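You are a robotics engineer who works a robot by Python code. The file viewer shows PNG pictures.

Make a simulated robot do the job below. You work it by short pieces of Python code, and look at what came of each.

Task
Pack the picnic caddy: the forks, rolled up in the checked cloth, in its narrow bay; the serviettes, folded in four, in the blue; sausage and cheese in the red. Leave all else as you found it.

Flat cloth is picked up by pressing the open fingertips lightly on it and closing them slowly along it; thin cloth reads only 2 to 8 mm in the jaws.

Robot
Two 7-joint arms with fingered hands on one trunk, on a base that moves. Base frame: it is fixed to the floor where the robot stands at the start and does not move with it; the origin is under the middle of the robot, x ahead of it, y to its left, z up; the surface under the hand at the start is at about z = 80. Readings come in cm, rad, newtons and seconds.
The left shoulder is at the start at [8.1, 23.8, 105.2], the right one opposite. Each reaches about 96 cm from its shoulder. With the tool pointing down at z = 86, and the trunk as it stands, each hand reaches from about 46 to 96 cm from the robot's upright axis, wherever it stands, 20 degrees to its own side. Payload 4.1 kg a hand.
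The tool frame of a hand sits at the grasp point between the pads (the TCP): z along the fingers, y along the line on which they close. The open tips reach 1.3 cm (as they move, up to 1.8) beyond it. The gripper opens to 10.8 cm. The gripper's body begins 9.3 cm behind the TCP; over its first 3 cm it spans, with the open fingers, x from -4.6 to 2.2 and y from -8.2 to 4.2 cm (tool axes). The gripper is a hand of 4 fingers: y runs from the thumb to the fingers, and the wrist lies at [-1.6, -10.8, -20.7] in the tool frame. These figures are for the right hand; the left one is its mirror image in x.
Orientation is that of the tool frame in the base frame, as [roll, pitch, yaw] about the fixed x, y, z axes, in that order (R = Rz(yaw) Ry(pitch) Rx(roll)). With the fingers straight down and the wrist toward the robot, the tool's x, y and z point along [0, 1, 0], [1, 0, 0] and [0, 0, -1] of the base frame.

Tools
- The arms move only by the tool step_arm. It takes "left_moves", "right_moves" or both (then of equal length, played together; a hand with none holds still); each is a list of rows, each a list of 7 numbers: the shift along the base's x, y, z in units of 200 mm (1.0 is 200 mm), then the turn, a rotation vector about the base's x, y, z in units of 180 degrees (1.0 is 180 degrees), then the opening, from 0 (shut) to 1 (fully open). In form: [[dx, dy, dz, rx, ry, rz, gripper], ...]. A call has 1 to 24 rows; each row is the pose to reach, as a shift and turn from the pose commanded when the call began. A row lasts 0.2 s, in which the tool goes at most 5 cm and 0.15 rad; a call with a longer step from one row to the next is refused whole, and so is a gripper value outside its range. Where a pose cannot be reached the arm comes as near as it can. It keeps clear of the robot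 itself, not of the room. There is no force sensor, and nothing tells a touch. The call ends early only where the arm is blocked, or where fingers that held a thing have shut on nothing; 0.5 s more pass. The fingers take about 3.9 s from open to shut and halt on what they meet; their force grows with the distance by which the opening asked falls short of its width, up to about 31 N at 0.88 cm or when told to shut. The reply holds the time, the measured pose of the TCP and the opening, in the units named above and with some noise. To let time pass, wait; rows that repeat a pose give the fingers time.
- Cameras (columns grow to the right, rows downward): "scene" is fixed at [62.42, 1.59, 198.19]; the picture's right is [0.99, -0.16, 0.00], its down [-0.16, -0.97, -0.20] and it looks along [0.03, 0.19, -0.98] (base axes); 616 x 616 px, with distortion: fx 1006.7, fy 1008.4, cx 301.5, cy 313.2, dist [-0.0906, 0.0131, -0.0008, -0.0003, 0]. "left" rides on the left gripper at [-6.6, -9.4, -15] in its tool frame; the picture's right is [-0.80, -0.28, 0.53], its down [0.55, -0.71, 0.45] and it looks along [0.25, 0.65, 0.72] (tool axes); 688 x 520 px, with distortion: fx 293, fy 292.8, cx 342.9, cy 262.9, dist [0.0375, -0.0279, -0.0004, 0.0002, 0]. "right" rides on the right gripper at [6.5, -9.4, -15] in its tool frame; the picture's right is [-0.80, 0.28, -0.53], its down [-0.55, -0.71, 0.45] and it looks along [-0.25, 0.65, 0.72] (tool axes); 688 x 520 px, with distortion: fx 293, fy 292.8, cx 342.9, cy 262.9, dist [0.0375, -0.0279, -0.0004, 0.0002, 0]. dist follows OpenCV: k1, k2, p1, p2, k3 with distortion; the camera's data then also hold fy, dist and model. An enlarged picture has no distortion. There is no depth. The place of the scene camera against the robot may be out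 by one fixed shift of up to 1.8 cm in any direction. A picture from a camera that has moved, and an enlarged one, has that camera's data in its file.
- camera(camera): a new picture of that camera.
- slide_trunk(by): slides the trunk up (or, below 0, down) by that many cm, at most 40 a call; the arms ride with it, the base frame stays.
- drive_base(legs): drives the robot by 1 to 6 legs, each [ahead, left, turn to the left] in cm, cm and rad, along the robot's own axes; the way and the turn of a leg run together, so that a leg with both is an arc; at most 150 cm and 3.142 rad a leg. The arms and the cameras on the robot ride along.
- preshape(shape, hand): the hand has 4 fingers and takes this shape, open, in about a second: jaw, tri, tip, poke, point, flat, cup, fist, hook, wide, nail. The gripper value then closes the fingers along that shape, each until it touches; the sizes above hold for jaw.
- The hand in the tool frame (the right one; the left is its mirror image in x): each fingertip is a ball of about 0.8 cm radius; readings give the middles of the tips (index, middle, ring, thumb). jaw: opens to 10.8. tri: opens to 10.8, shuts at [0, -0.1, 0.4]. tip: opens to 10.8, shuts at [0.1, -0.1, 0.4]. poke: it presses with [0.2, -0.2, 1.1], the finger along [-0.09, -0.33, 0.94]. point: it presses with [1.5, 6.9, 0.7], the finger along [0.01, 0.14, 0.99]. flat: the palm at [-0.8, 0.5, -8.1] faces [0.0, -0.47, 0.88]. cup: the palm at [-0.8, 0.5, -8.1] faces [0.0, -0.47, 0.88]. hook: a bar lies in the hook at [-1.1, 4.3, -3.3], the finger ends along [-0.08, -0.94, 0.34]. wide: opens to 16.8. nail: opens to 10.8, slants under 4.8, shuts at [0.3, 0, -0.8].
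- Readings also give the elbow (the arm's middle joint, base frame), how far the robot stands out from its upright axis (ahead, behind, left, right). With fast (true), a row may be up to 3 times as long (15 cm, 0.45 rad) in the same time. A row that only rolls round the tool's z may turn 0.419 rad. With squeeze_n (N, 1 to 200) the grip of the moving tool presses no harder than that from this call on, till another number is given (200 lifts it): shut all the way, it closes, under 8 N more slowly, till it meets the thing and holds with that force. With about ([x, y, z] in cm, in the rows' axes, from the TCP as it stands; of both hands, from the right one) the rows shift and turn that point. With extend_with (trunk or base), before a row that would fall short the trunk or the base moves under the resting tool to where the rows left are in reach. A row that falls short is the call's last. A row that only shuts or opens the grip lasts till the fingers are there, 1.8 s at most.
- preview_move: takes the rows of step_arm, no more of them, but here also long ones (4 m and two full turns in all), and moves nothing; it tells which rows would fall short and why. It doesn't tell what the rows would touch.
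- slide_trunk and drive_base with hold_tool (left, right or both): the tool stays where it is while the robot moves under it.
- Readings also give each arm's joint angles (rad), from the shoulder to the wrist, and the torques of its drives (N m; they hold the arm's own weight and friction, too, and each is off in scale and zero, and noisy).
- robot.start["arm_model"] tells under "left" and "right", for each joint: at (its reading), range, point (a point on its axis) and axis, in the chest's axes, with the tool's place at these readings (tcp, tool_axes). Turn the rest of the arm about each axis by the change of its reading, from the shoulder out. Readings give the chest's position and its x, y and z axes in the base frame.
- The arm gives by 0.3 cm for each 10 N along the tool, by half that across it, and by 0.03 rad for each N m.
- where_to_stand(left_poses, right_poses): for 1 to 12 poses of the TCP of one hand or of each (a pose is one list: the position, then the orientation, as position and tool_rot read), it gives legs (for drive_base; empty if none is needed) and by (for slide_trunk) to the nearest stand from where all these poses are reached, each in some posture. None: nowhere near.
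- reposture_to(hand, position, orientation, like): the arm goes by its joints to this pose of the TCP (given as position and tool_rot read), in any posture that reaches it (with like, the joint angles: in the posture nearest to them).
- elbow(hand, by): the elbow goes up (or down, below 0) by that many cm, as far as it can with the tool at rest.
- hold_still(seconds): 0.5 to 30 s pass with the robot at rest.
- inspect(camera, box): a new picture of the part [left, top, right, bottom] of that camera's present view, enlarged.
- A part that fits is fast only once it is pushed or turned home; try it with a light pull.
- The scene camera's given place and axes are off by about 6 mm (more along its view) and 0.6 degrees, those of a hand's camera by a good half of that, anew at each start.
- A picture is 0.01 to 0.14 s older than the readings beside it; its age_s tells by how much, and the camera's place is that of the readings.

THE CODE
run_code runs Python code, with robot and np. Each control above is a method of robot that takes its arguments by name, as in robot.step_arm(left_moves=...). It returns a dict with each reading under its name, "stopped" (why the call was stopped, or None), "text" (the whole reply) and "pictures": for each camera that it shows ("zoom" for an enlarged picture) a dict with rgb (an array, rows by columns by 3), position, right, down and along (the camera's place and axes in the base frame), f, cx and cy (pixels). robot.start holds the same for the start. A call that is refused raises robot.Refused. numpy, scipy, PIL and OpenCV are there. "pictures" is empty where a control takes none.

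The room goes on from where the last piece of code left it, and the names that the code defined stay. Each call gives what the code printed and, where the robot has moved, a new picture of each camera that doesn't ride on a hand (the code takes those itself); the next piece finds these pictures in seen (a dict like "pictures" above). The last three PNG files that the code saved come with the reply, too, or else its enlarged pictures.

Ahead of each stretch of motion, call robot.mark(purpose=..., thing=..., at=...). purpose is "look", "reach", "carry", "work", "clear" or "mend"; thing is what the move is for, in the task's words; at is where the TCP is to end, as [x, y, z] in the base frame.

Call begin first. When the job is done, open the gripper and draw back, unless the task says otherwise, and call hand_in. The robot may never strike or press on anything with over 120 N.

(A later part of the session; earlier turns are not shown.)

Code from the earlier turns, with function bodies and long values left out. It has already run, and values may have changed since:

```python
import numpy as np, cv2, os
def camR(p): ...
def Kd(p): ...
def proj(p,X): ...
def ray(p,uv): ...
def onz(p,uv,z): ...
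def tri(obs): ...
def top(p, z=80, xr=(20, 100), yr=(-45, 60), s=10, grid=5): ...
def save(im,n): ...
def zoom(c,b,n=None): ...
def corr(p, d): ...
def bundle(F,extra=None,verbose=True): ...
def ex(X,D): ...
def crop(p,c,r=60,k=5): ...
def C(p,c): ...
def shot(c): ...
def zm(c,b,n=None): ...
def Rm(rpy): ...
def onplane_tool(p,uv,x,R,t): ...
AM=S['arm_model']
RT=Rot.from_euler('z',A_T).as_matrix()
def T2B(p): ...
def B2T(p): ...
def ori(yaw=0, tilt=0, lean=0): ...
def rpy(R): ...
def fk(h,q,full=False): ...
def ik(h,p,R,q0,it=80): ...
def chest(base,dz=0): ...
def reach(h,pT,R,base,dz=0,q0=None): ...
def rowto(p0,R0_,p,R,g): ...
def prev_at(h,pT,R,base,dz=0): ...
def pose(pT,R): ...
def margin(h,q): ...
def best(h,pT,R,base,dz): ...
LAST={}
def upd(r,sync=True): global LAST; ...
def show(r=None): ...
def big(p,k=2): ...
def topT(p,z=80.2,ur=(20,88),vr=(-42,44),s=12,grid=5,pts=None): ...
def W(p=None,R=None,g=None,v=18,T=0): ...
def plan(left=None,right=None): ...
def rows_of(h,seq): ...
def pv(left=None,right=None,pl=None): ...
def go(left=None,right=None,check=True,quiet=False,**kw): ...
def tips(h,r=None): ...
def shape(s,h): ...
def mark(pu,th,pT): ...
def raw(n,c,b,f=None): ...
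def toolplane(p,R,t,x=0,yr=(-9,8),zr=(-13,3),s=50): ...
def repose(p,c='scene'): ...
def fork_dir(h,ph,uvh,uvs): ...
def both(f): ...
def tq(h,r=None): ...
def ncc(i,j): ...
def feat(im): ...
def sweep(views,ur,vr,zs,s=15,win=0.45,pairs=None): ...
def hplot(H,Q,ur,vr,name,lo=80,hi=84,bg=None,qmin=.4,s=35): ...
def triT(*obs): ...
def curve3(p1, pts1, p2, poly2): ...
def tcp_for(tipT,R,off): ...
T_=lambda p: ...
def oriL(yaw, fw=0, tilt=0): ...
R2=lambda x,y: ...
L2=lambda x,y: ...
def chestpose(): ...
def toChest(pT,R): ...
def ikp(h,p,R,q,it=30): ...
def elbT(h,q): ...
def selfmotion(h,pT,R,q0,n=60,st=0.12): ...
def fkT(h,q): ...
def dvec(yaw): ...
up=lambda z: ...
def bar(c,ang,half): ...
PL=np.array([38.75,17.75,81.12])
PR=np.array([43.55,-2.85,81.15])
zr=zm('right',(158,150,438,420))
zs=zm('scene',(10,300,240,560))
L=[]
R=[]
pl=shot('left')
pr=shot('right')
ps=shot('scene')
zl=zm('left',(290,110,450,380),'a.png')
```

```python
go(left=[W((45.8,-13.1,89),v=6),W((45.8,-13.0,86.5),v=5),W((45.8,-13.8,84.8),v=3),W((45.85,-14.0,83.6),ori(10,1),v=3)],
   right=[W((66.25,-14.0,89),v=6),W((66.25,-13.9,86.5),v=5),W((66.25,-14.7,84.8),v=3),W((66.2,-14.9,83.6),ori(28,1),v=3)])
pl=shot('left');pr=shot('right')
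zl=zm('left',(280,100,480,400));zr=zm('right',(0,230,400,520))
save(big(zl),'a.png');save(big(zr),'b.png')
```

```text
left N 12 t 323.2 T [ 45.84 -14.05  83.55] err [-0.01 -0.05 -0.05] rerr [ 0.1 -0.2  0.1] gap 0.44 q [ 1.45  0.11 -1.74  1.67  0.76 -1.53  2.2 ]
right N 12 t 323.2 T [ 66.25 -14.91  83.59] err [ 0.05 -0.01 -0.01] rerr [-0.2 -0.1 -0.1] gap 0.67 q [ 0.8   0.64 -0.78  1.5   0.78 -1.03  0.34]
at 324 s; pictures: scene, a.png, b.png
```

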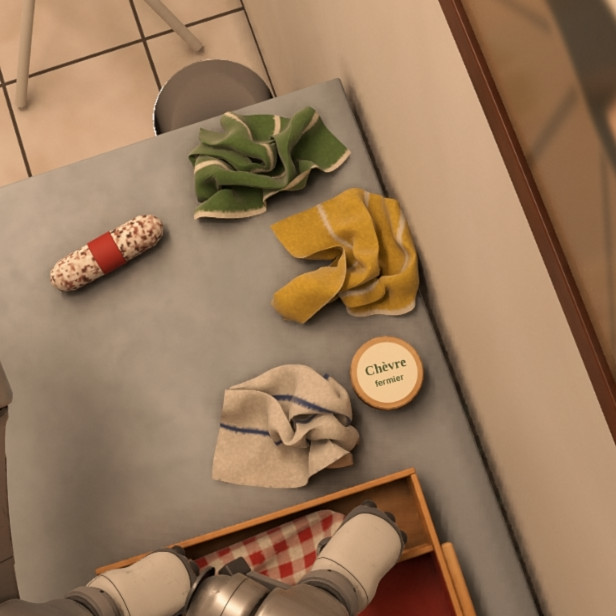

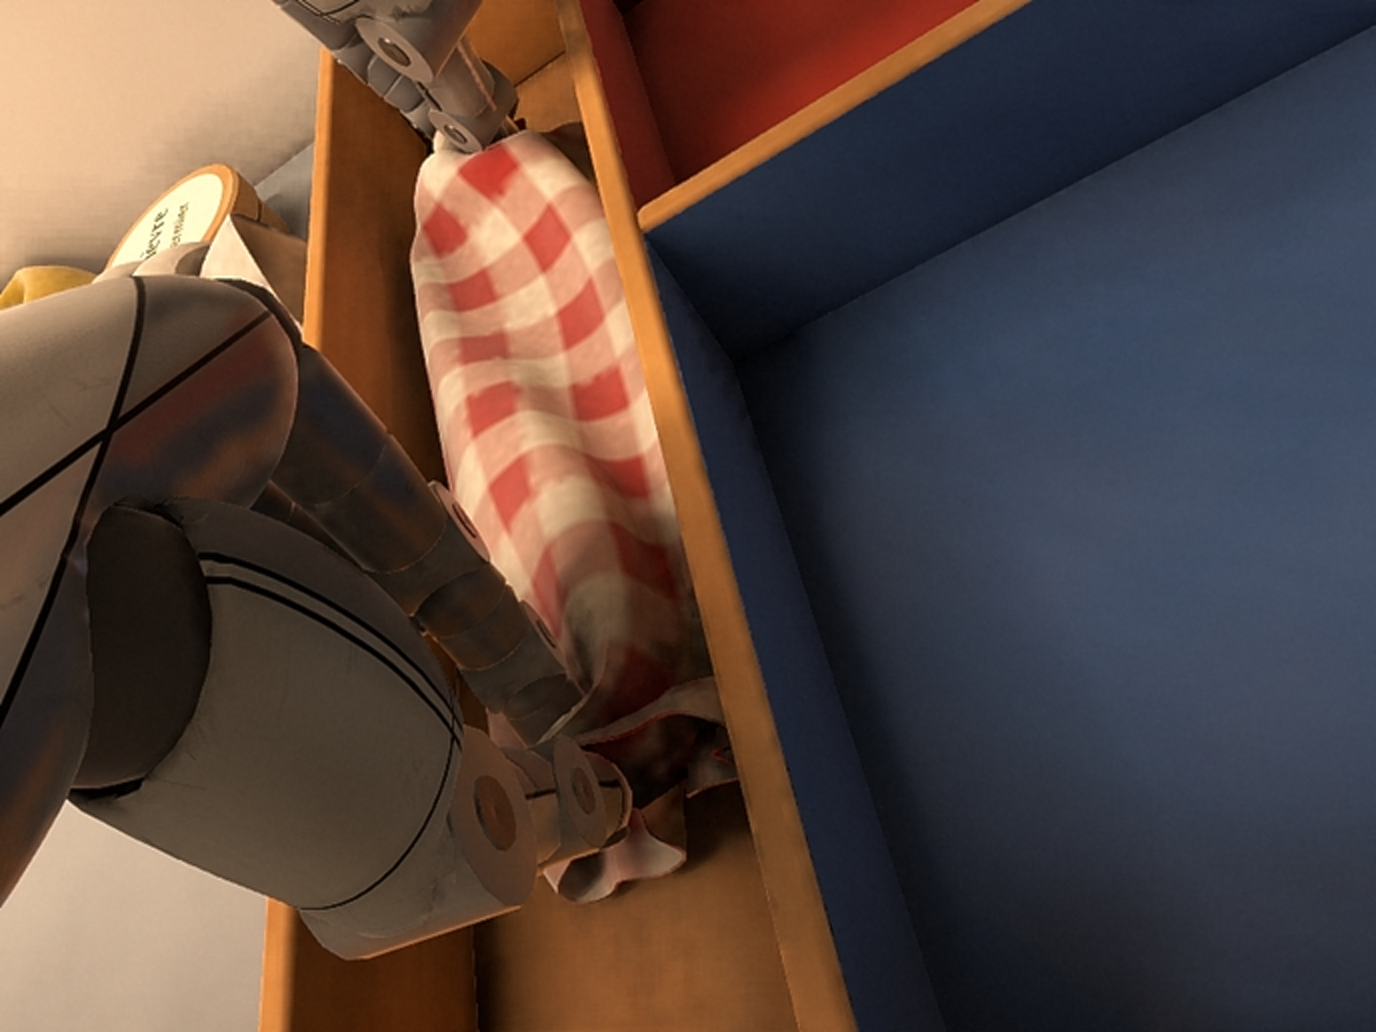

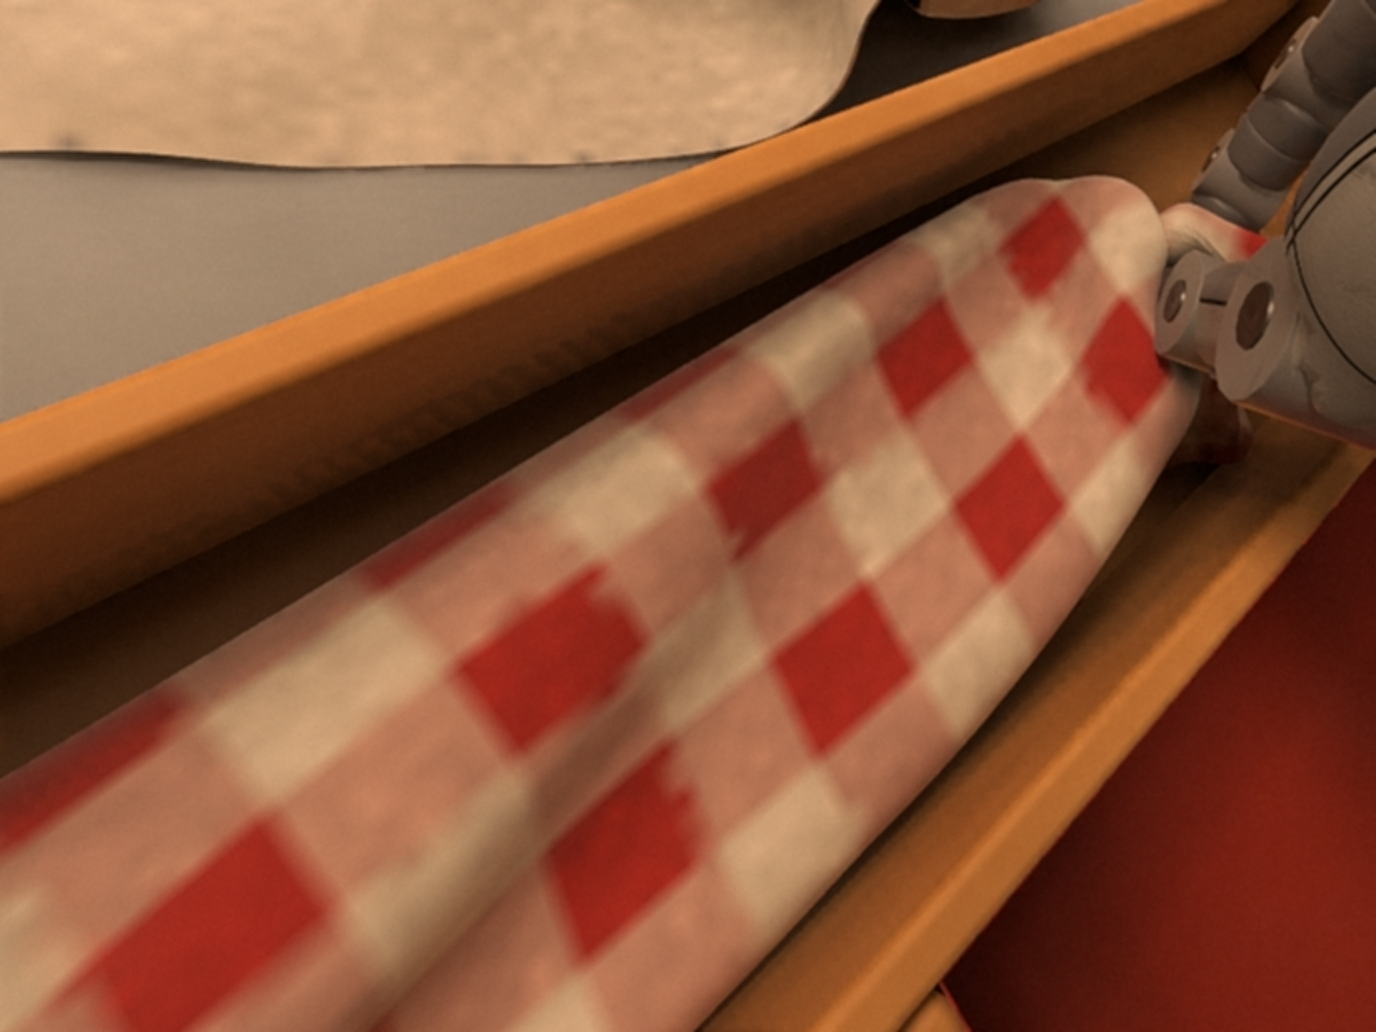

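```python
mark('clear','forks rolled in the checked cloth',(46,-6,93))
go(left=[W((44.8,-14.2,83.5),None,2.6,T=1.1),W((44.4,-14.2,88),ori(5),3.2,v=8),W((45.5,-10,92.5),ori(-12),3.2),W((49,-2,93),ori(-27),3.2)],
   right=[W((67.1,-14.5,83.5),None,2.6,T=1.1),W((67.6,-14.4,88),ori(30),3.2,v=8),W((68,-14,92.5),ori(42),3.2),W((68,-12,94),ori(55),3.2)])
pl=shot('left');pr=shot('right');ps=shot('scene')
save(big(pl),'a.png');save(big(pr),'b.png')
```

```text
left N 15 t 327.3 T [48.99 -1.98 92.97] err [-0.01  0.02 -0.03] rerr [ 0.  -0.2 -0.1] gap 3.17 q [ 1.54  0.65 -1.74  2.05  0.69 -1.03  1.59]
right N 15 t 327.3 T [ 68.01 -11.93  94.02] err [0.01 0.07 0.02] rerr [-0.1  0.1  0. ] gap 3.06 q [ 1.05  0.67 -0.75  1.37  1.3  -1.16 -0.24]
at 327 s; pictures: scene, a.png, b.png
```

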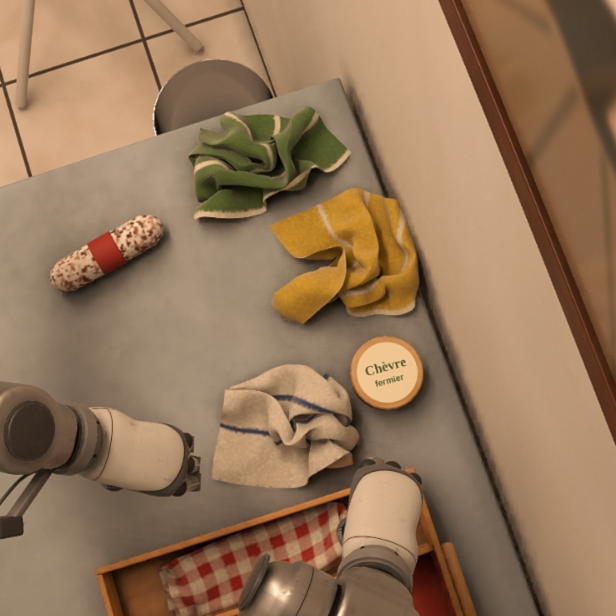

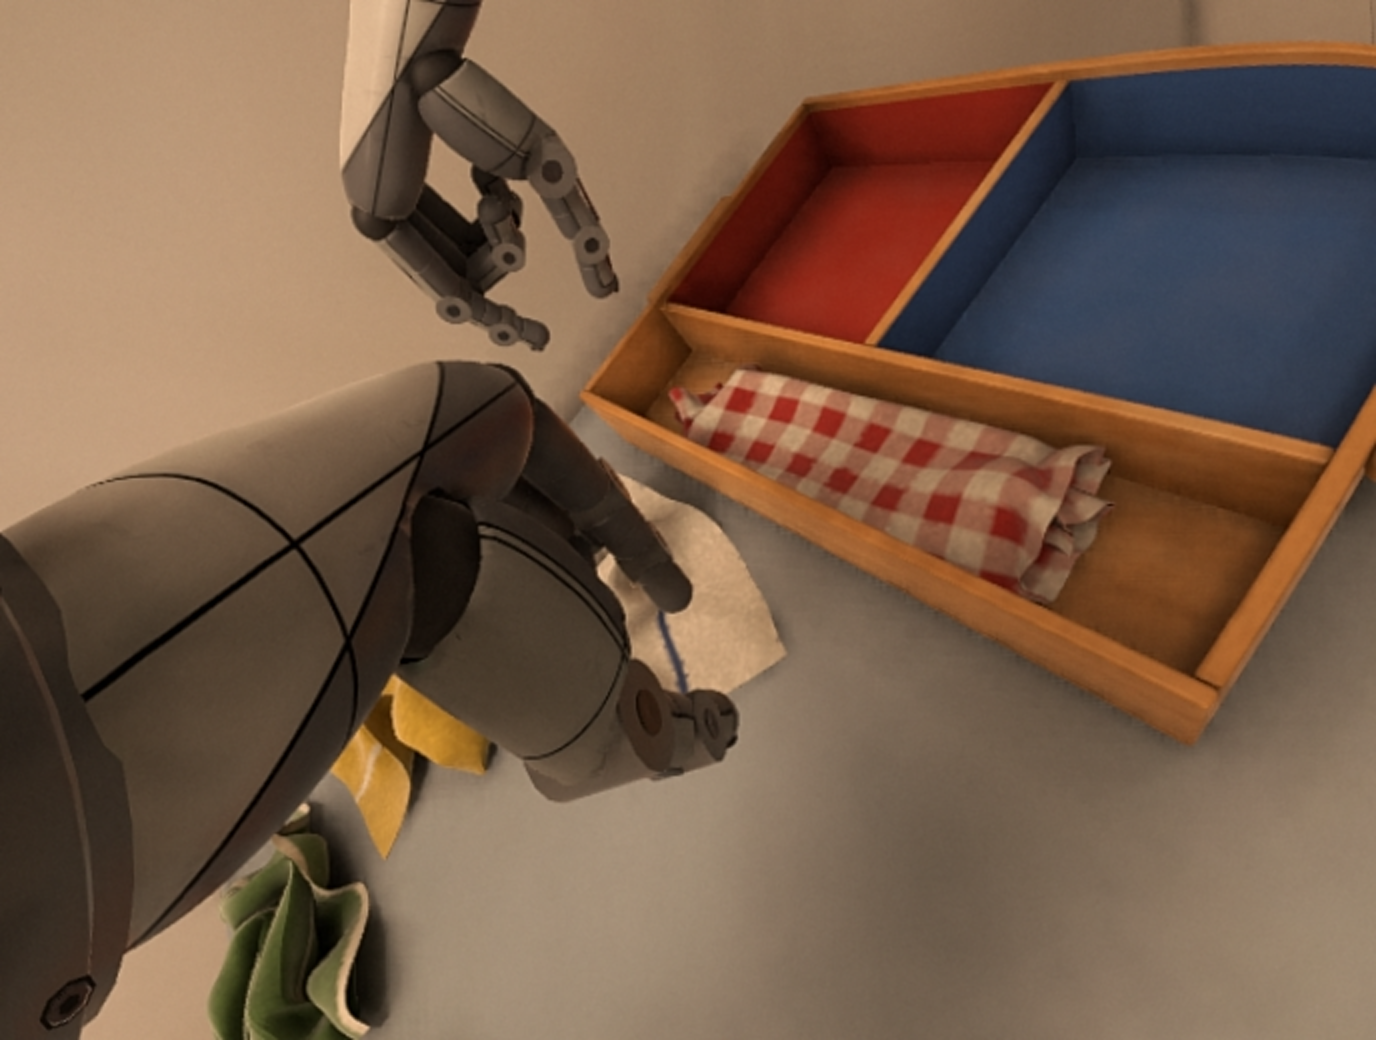

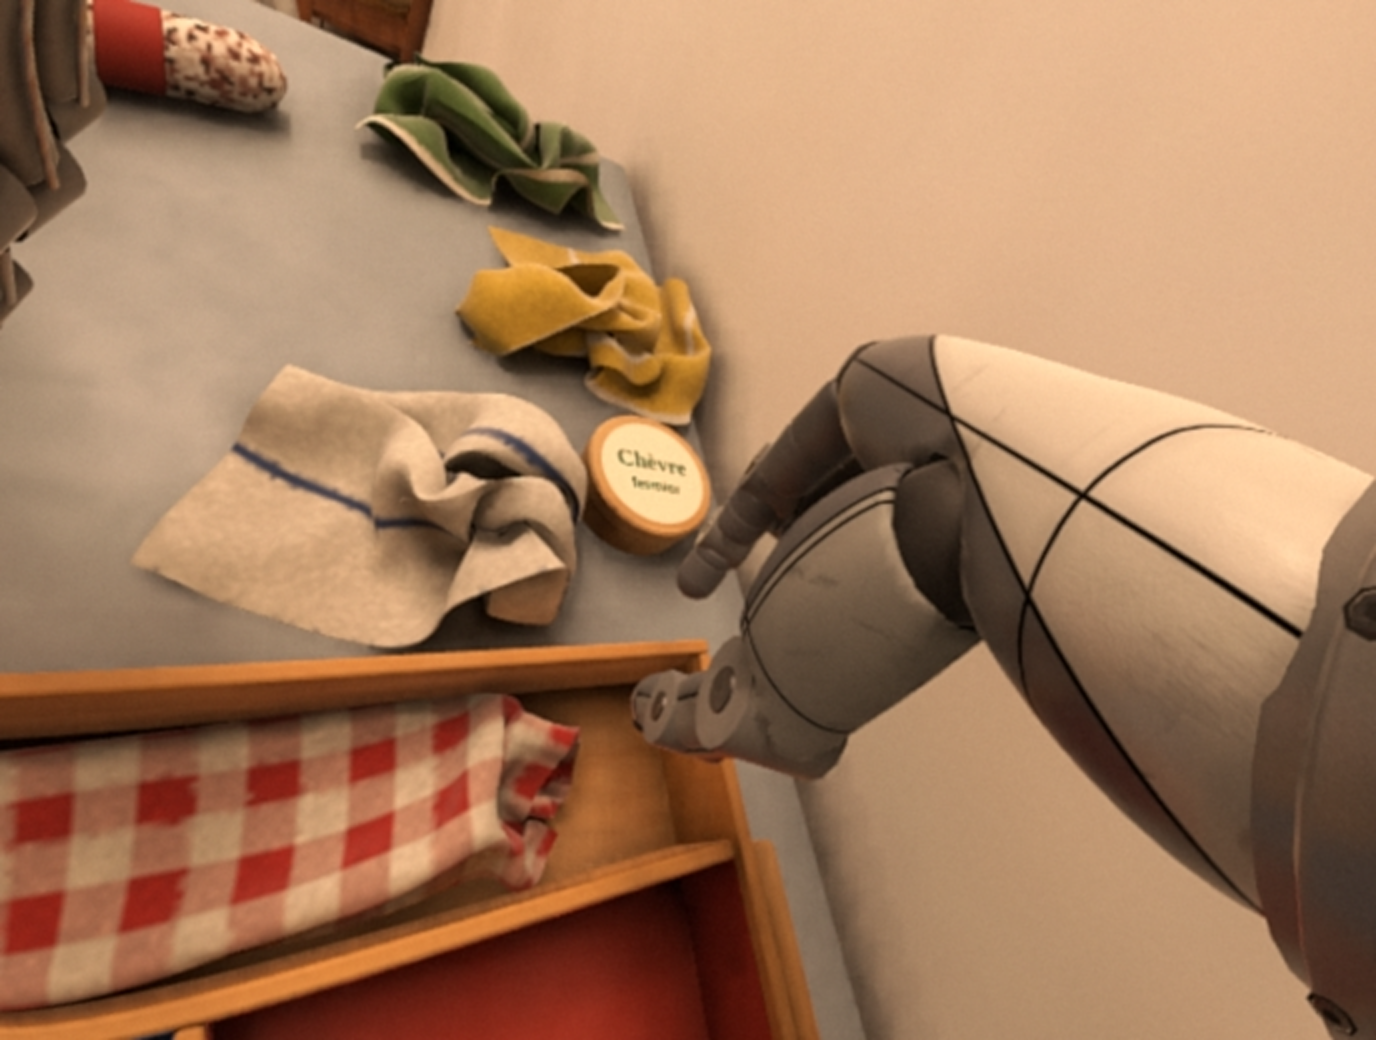

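```python
ROLL0=(pl,pr,ps)
zr=zm('right',(190,220,310,330),'a.png')
zs=zm('scene',(200,350,375,500));save(big(zs),'b.png')
zrW=zm('right',(50,160,330,340));save(big(zrW),'c.png')
```

```text
at 327 s; pictures: a.png, b.png, c.png
```

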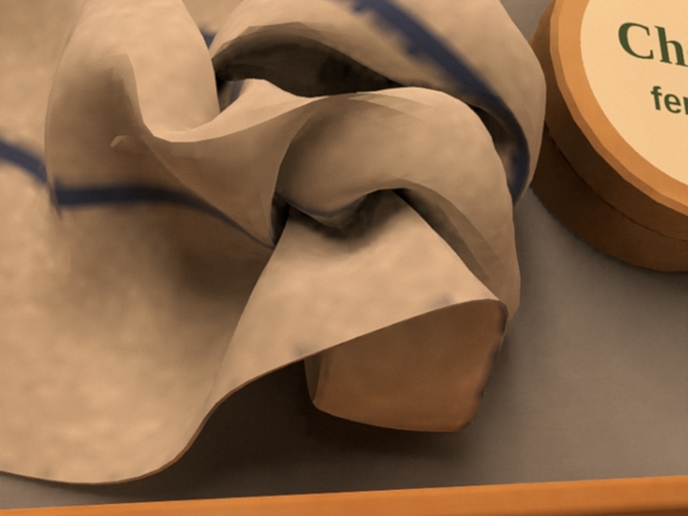

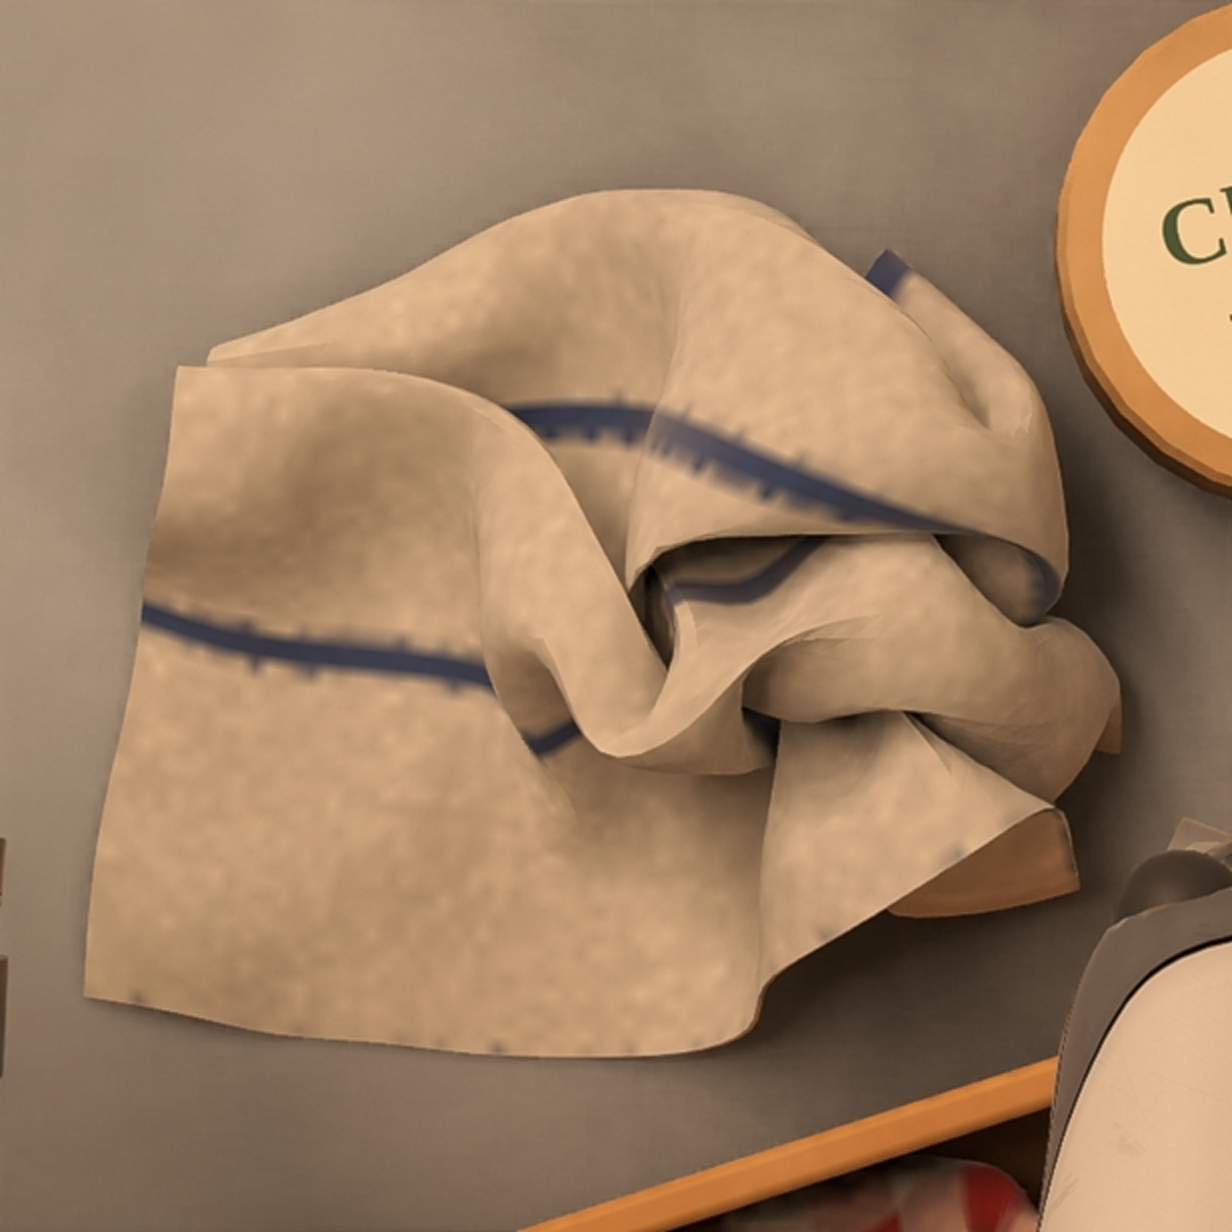

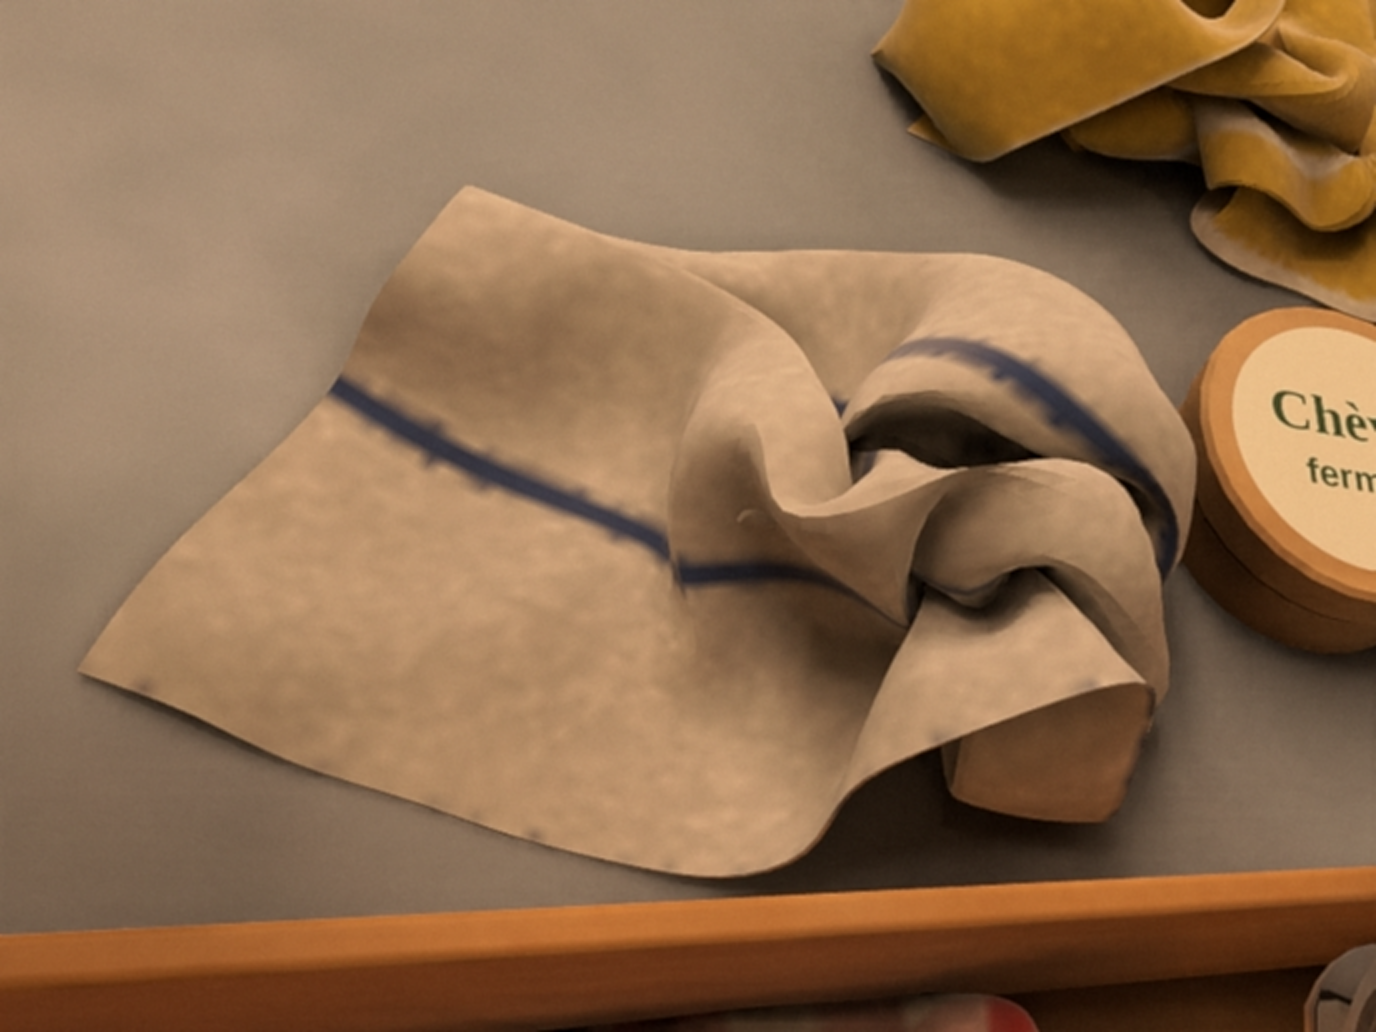

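```python
A=triT((zs,(85/2,995/2)),(zrW,(79/2,672/2)));print(A)
print(B2T(onz(zs,(85/2,995/2),80.25)),B2T(onz(zs,(400/2,1045/2),80.25)),B2T(onz(zs,(145/2,610/2),80.25)))
print(triT((zs,(1060/2,810/2)),(zr,(503,303))),triT((zs,(1079/2,888/2)),(zr,(462,430))),triT((zs,(890/2,912/2)),(zr,(315,405))))
save(topT(zs,80.25,(50,74),(-10,10),40,1),'a.png')
```

```text
(array([53.03, -3.59, 80.31]), [0.13, 0.13])
[53.15 -3.56 80.25] [57.82 -6.02 80.25] [56.05  2.16 80.25]
(array([68.94, -5.92, 85.13]), [0.21, 0.21]) (array([69.19, -7.22, 81.41]), [0.04, 0.04]) (array([66.09, -6.56, 81.44]), [0.08, 0.08])
at 327 s; pictures: a.png
```

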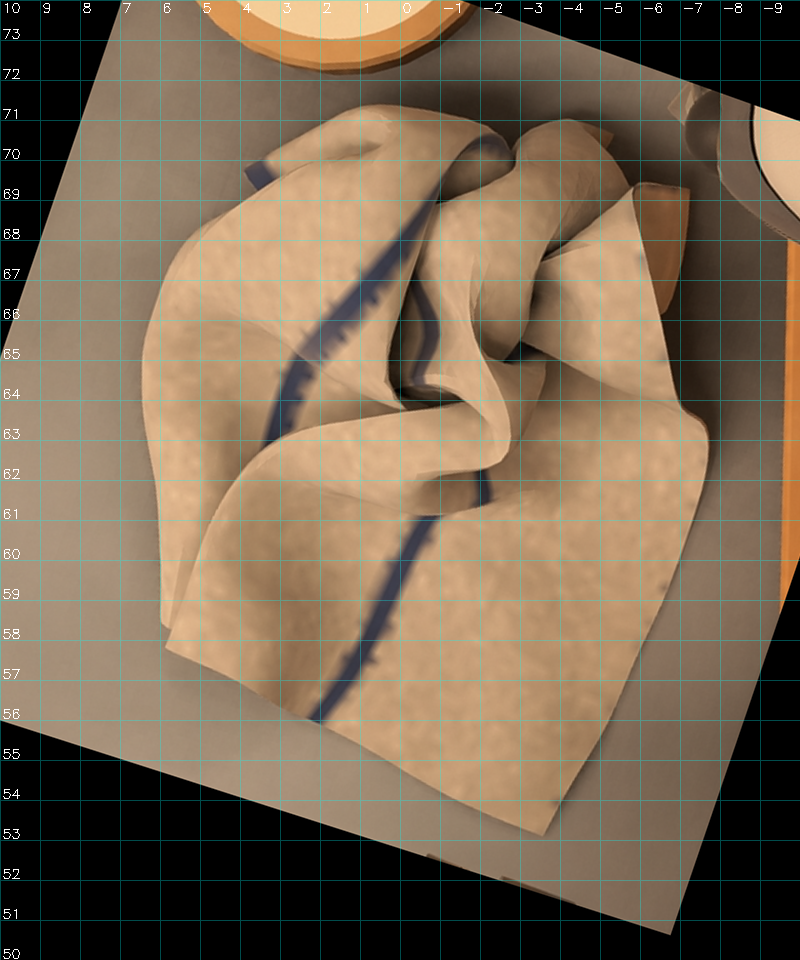

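```python
def corner_wps(c,yaw,side,g=2.9,z=81.12,ins=0.6,off=0.7,tilt=0):
    d=dvec(yaw);n=dvec(yaw+90*side);th=np.array([c[0],c[1],z])+ins*d+off*n
    P=th+d*(g/2+0.78);P2=P+d*(g/2-0.2)
    return P,P2,[W(P+up(3.5),ori(yaw,tilt),g),W(P+up(1.0),None,g,v=8),W(P,v=3),W(P2,None,0.3,T=2.2),W(None,None,0,T=.5)]
P,P2,ww=corner_wps((53.1,-3.58),-27,1)
mark('reach','white serviette',P)
go(left=ww)
print(tips('left').round(2)[[0,3]])
mark('work','white serviette',(52,13,104))
go(left=[W(P2+(-.5,.3,3),v=6),W((54,2,93),ori(-45,10),v=12),W((52,13,104),ori(-75,25),v=14)],
   right=[W(T=.3),W((65,-12,94),ori(60)),W((60,-11,94),ori(70))])
pl=shot('left');pr=shot('right');ps=shot('scene')
save(big(pl),'a.png');save(big(pr),'b.png')
```

```text
left N 21 t 332.8 T [57.09 -4.83 81.15] err [ 0.04 -0.02  0.03] rerr [ 0.2 -0.2  0. ] gap 0.3 q [ 1.37  0.43 -1.77  1.57  0.62 -0.81  1.46]
[[57.39 -5.18 80.87]
 [56.52 -4.54 80.97]]
left N 14 t 336.9 T [ 52.03  13.06 104.  ] err [0.03 0.06 0.  ] rerr [-0.3  0.2 -0.1] gap 0.17 q [ 1.7   1.17 -2.07  1.9   0.5   0.38  1.  ]
right N 14 t 336.9 T [ 60.   -10.89  94.04] err [0.   0.11 0.04] rerr [ 0.1  0.2 -0.1] gap 3.06 q [ 0.95  0.76 -0.72  1.64  1.42 -1.23 -0.36]
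at 337 s; pictures: scene, a.png, b.png
```

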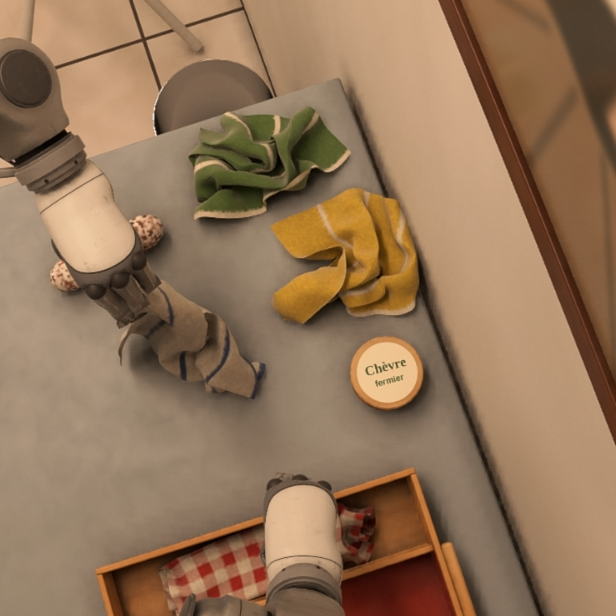

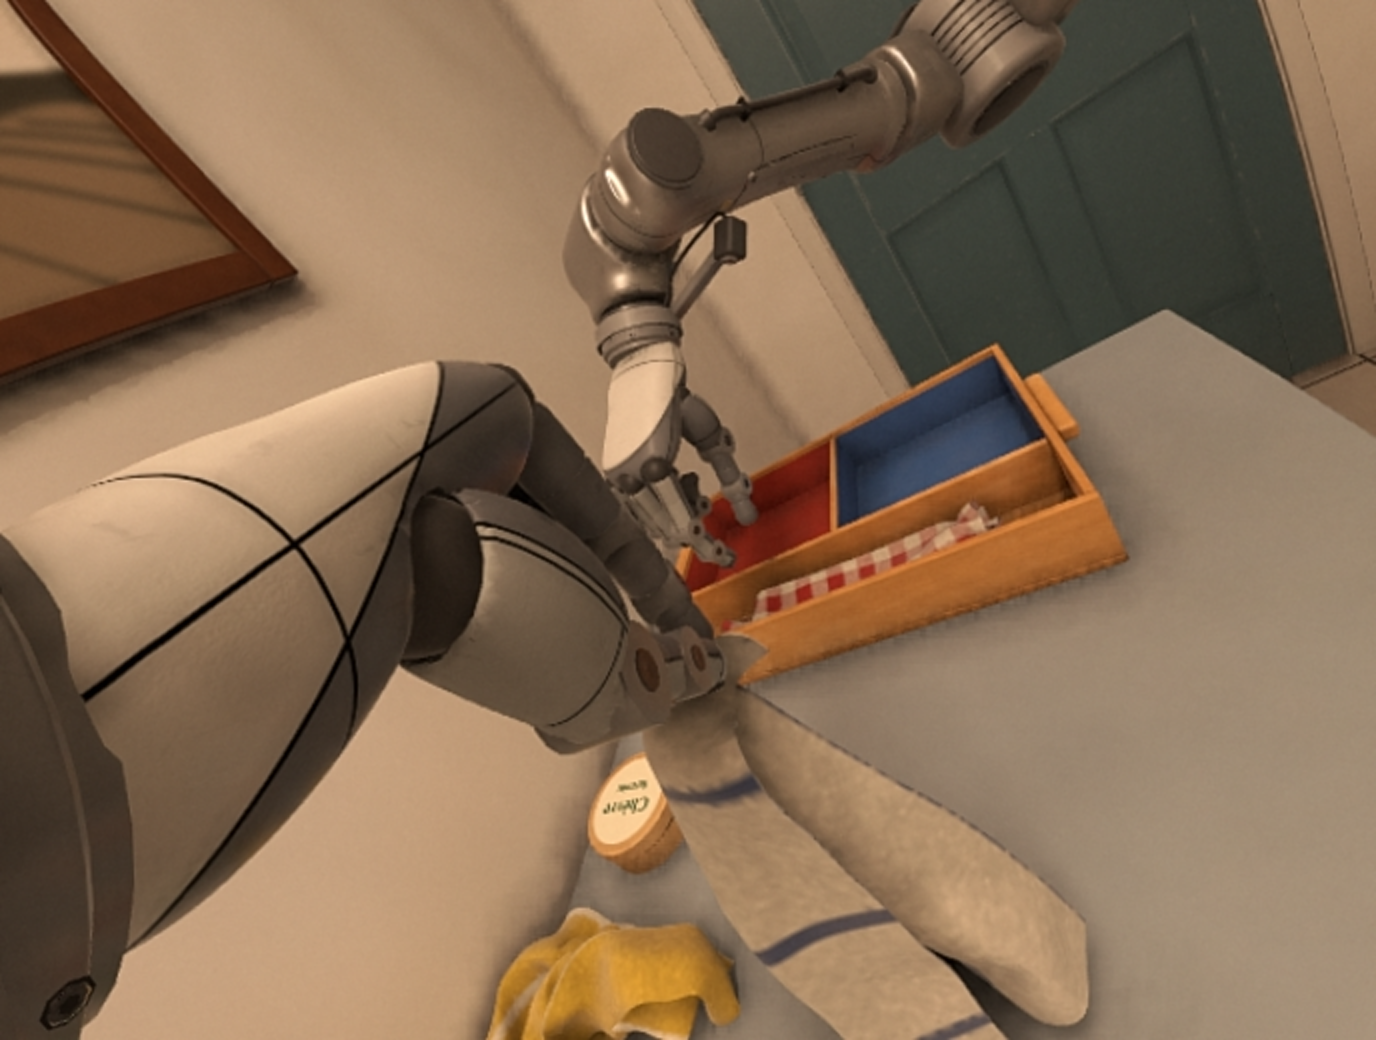

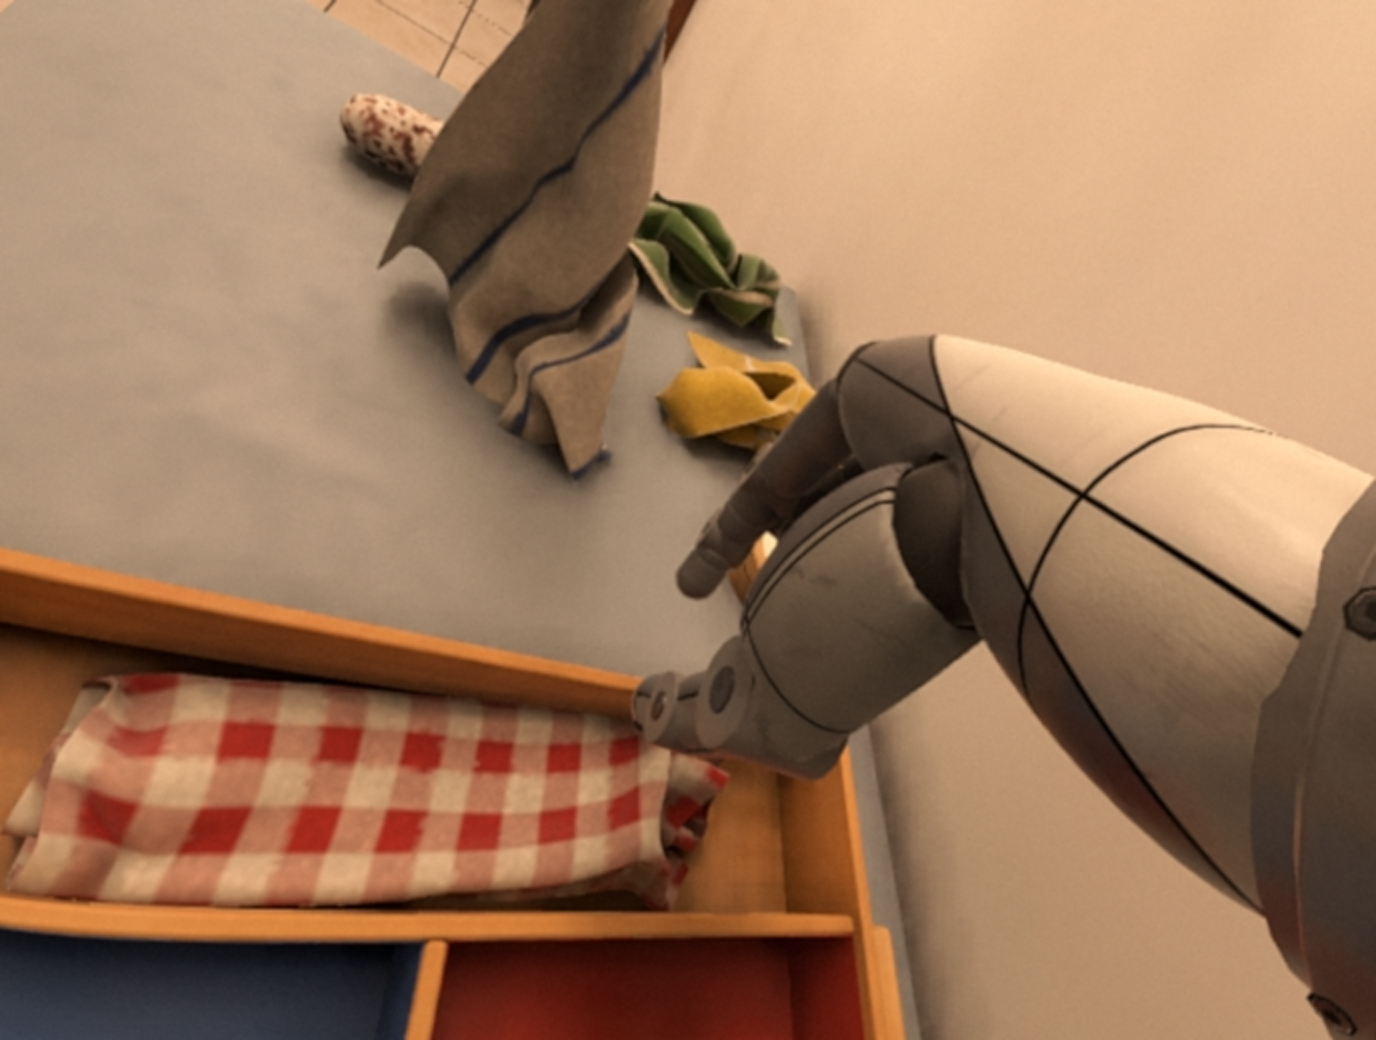

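```python
show()
lo,hi=np.array(AM['left']['range']).T
S=selfmotion('left',(52,13,104),ori(-75,25),LAST['left_joint angles'],n=30)
for q in S[::3]: print(q.round(2),elbT('left',q).round(0),'OK' if ((q>lo)&(q<hi)).all() else 'x')
zr=zm('right',(170,60,270,170));zs=zm('scene',(100,290,200,390));zl=zm('left',(430,400,590,520))
save(np.hstack([zr['rgb'],zl['rgb']]),'a.png');save(zs['rgb'],'b.png')
```

```text
t 336.9 stopped None base [-10.26, 1.27, 0.178] chest z 120.88
left T [ 52.03  13.06 104.  ] rot [2.702, 0.005, 0.429] gap 0.17 q [ 1.7   1.17 -2.07  1.9   0.5   0.38  1.  ] elbow [ 25.  52. 133.]
right T [ 60.   -10.89  94.04] rot [-3.142, -0.003, 2.96] gap 3.06 q [ 0.95  0.76 -0.72  1.64  1.42 -1.23 -0.36] elbow [ 29. -40. 109.]
[ 2.03 -0.24 -3.75  1.96  2.1   2.    0.57] [ 31.   5. 131.] x
[ 2.14 -0.09 -3.56  1.96  1.96  1.82  0.48] [ 31.   8. 136.] x
[ 2.21  0.09 -3.38  1.97  1.84  1.62  0.41] [ 31.  13. 141.] x
[ 2.25  0.28 -3.22  1.97  1.72  1.4   0.37] [ 31.  19. 145.] x
[ 2.25  0.48 -3.06  1.97  1.61  1.17  0.35] [ 30.  26. 147.] x
[ 2.22  0.67 -2.89  1.97  1.49  0.95  0.35] [ 29.  33. 146.] x
[ 2.15  0.84 -2.71  1.97  1.35  0.75  0.39] [ 28.  39. 145.] x
[ 2.05  0.98 -2.53  1.97  1.18  0.58  0.48] [ 28.  44. 142.] OK
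[ 1.93  1.07 -2.36  1.95  0.97  0.46  0.62] [ 27.  48. 139.] OK
[ 1.81  1.13 -2.21  1.93  0.74  0.4   0.8 ] [ 26.  50. 136.] OK
[ 1.7   1.16 -2.08  1.89  0.5   0.38  1.  ] [ 26.  52. 133.] OK
[ 1.6   1.18 -1.94  1.85  0.26  0.38  1.2 ] [ 26.  53. 131.] OK
[ 1.5   1.18 -1.81  1.8   0.03  0.4   1.41] [ 25.  54. 128.] OK
[ 1.39  1.18 -1.65  1.75 -0.2   0.44  1.6 ] [ 25.  54. 126.] OK
[ 1.28  1.16 -1.48  1.7  -0.42  0.5   1.79] [ 25.  55. 123.] OK
[ 1.16  1.13 -1.29  1.66 -0.63  0.58  1.95] [ 25.  55. 120.] OK
[ 1.05  1.08 -1.09  1.63 -0.83  0.68  2.09] [ 25.  54. 117.] OK
[ 0.94  1.   -0.87  1.6  -1.02  0.8   2.21] [ 25.  53. 113.] OK
[ 0.84  0.9  -0.65  1.58 -1.2   0.95  2.29] [ 24.  52. 108.] OK
[ 0.76  0.77 -0.44  1.56 -1.38  1.11  2.35] [ 24.  49. 104.] OK
[ 0.71  0.62 -0.24  1.56 -1.55  1.3   2.37] [ 25.  45. 100.] OK
at 339 s; pictures: a.png, b.png
```

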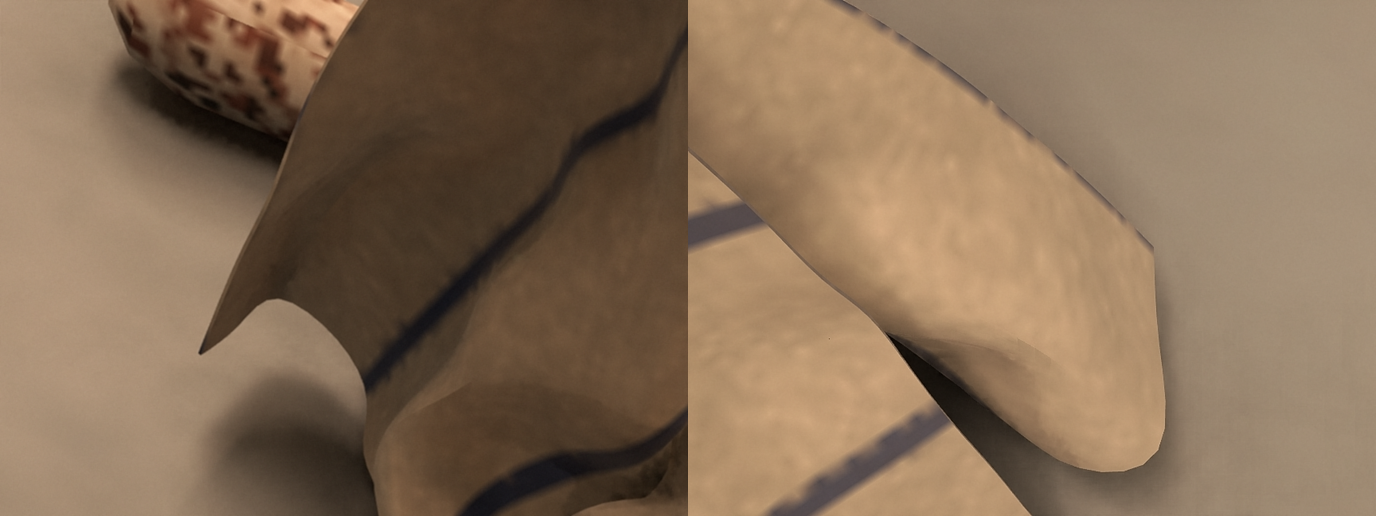

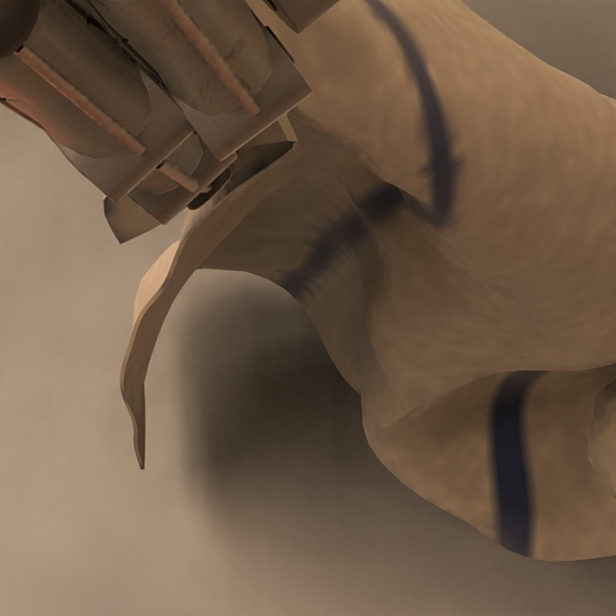

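```python
B=triT((zs,(142,468)),(zr,(201,353)),(zl,(1153-688,248)));print(B)
def curve3(p1,pts1,p2,pts2,zr_=(80,106)):
    # points on a curve in p1, matched to a polyline in p2 along the epipolar line
    from scipy.spatial import cKDTree
    P2=np.vstack([np.linspace(a,b,60) for a,b in zip(pts2[:-1],pts2[1:])]);T=cKDTree(P2);out=[]
    for q in pts1:
        zs_=np.arange(*zr_,0.03);X=np.array([onz(p1,q,z) for z in zs_]);d,_=T.query(proj(p2,X));i=d.argmin();out.append(np.r_[B2T(X[i]),d[i]])
    return np.array(out).round(2)
print(curve3(zr,[(225,285),(250,225),(275,175),(300,105)],zl,[(465,248),(400,187),(302,100),(230,45),(150,0)]))
print(curve3(zr,[(235,325),(275,299),(320,320)],zl,[(465,248),(470,330),(477,400),(470,450),(430,471),(385,466),(300,410),(200,335)]))
```

```text
(array([47.34, 12.08, 82.4 ]), [0.13, 0.19, 0.08])
[[47.29 12.64 84.14  0.44]
 [47.52 12.61 86.    0.55]
 [47.79 12.52 87.53  0.37]
 [47.94 12.66 89.24  0.76]]
[[47.6  13.19 82.7   0.4 ]
 [48.16 14.96 82.49  0.47]
 [49.22 15.58 81.98  0.34]]
at 339 s; pictures: none, as the robot has not moved
```

```python
RB=ori(-10,0,-48);G=np.array([47.3,13.35,83.8]);zt=RB[:,2]@RT
print(zt)
mark('reach','white serviette',G)
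go(right=[W((51,-3,91),ori(25,0,-20),2.6),W(G-zt*7,RB,2.4),W(G-zt*3,v=10)])
zr=zm('right',(250,230,430,420));zs=zm('scene',(90,300,190,400));zl=zm('left',(430,380,620,520))
save(np.hstack([zr['rgb'],zl['rgb']]),'a.png');save(zs['rgb'],'b.png')
```

```text
[ 0.13  0.73 -0.67]
right N 18 t 343.7 T [46.97 11.19 85.77] err [ 0.05  0.04 -0.04] rerr [-0.2  0.1  0.1] gap 2.51 q [ 0.31  0.21 -0.81  1.97 -0.02 -1.07  1.54]
at 344 s; pictures: scene, a.png, b.png
```

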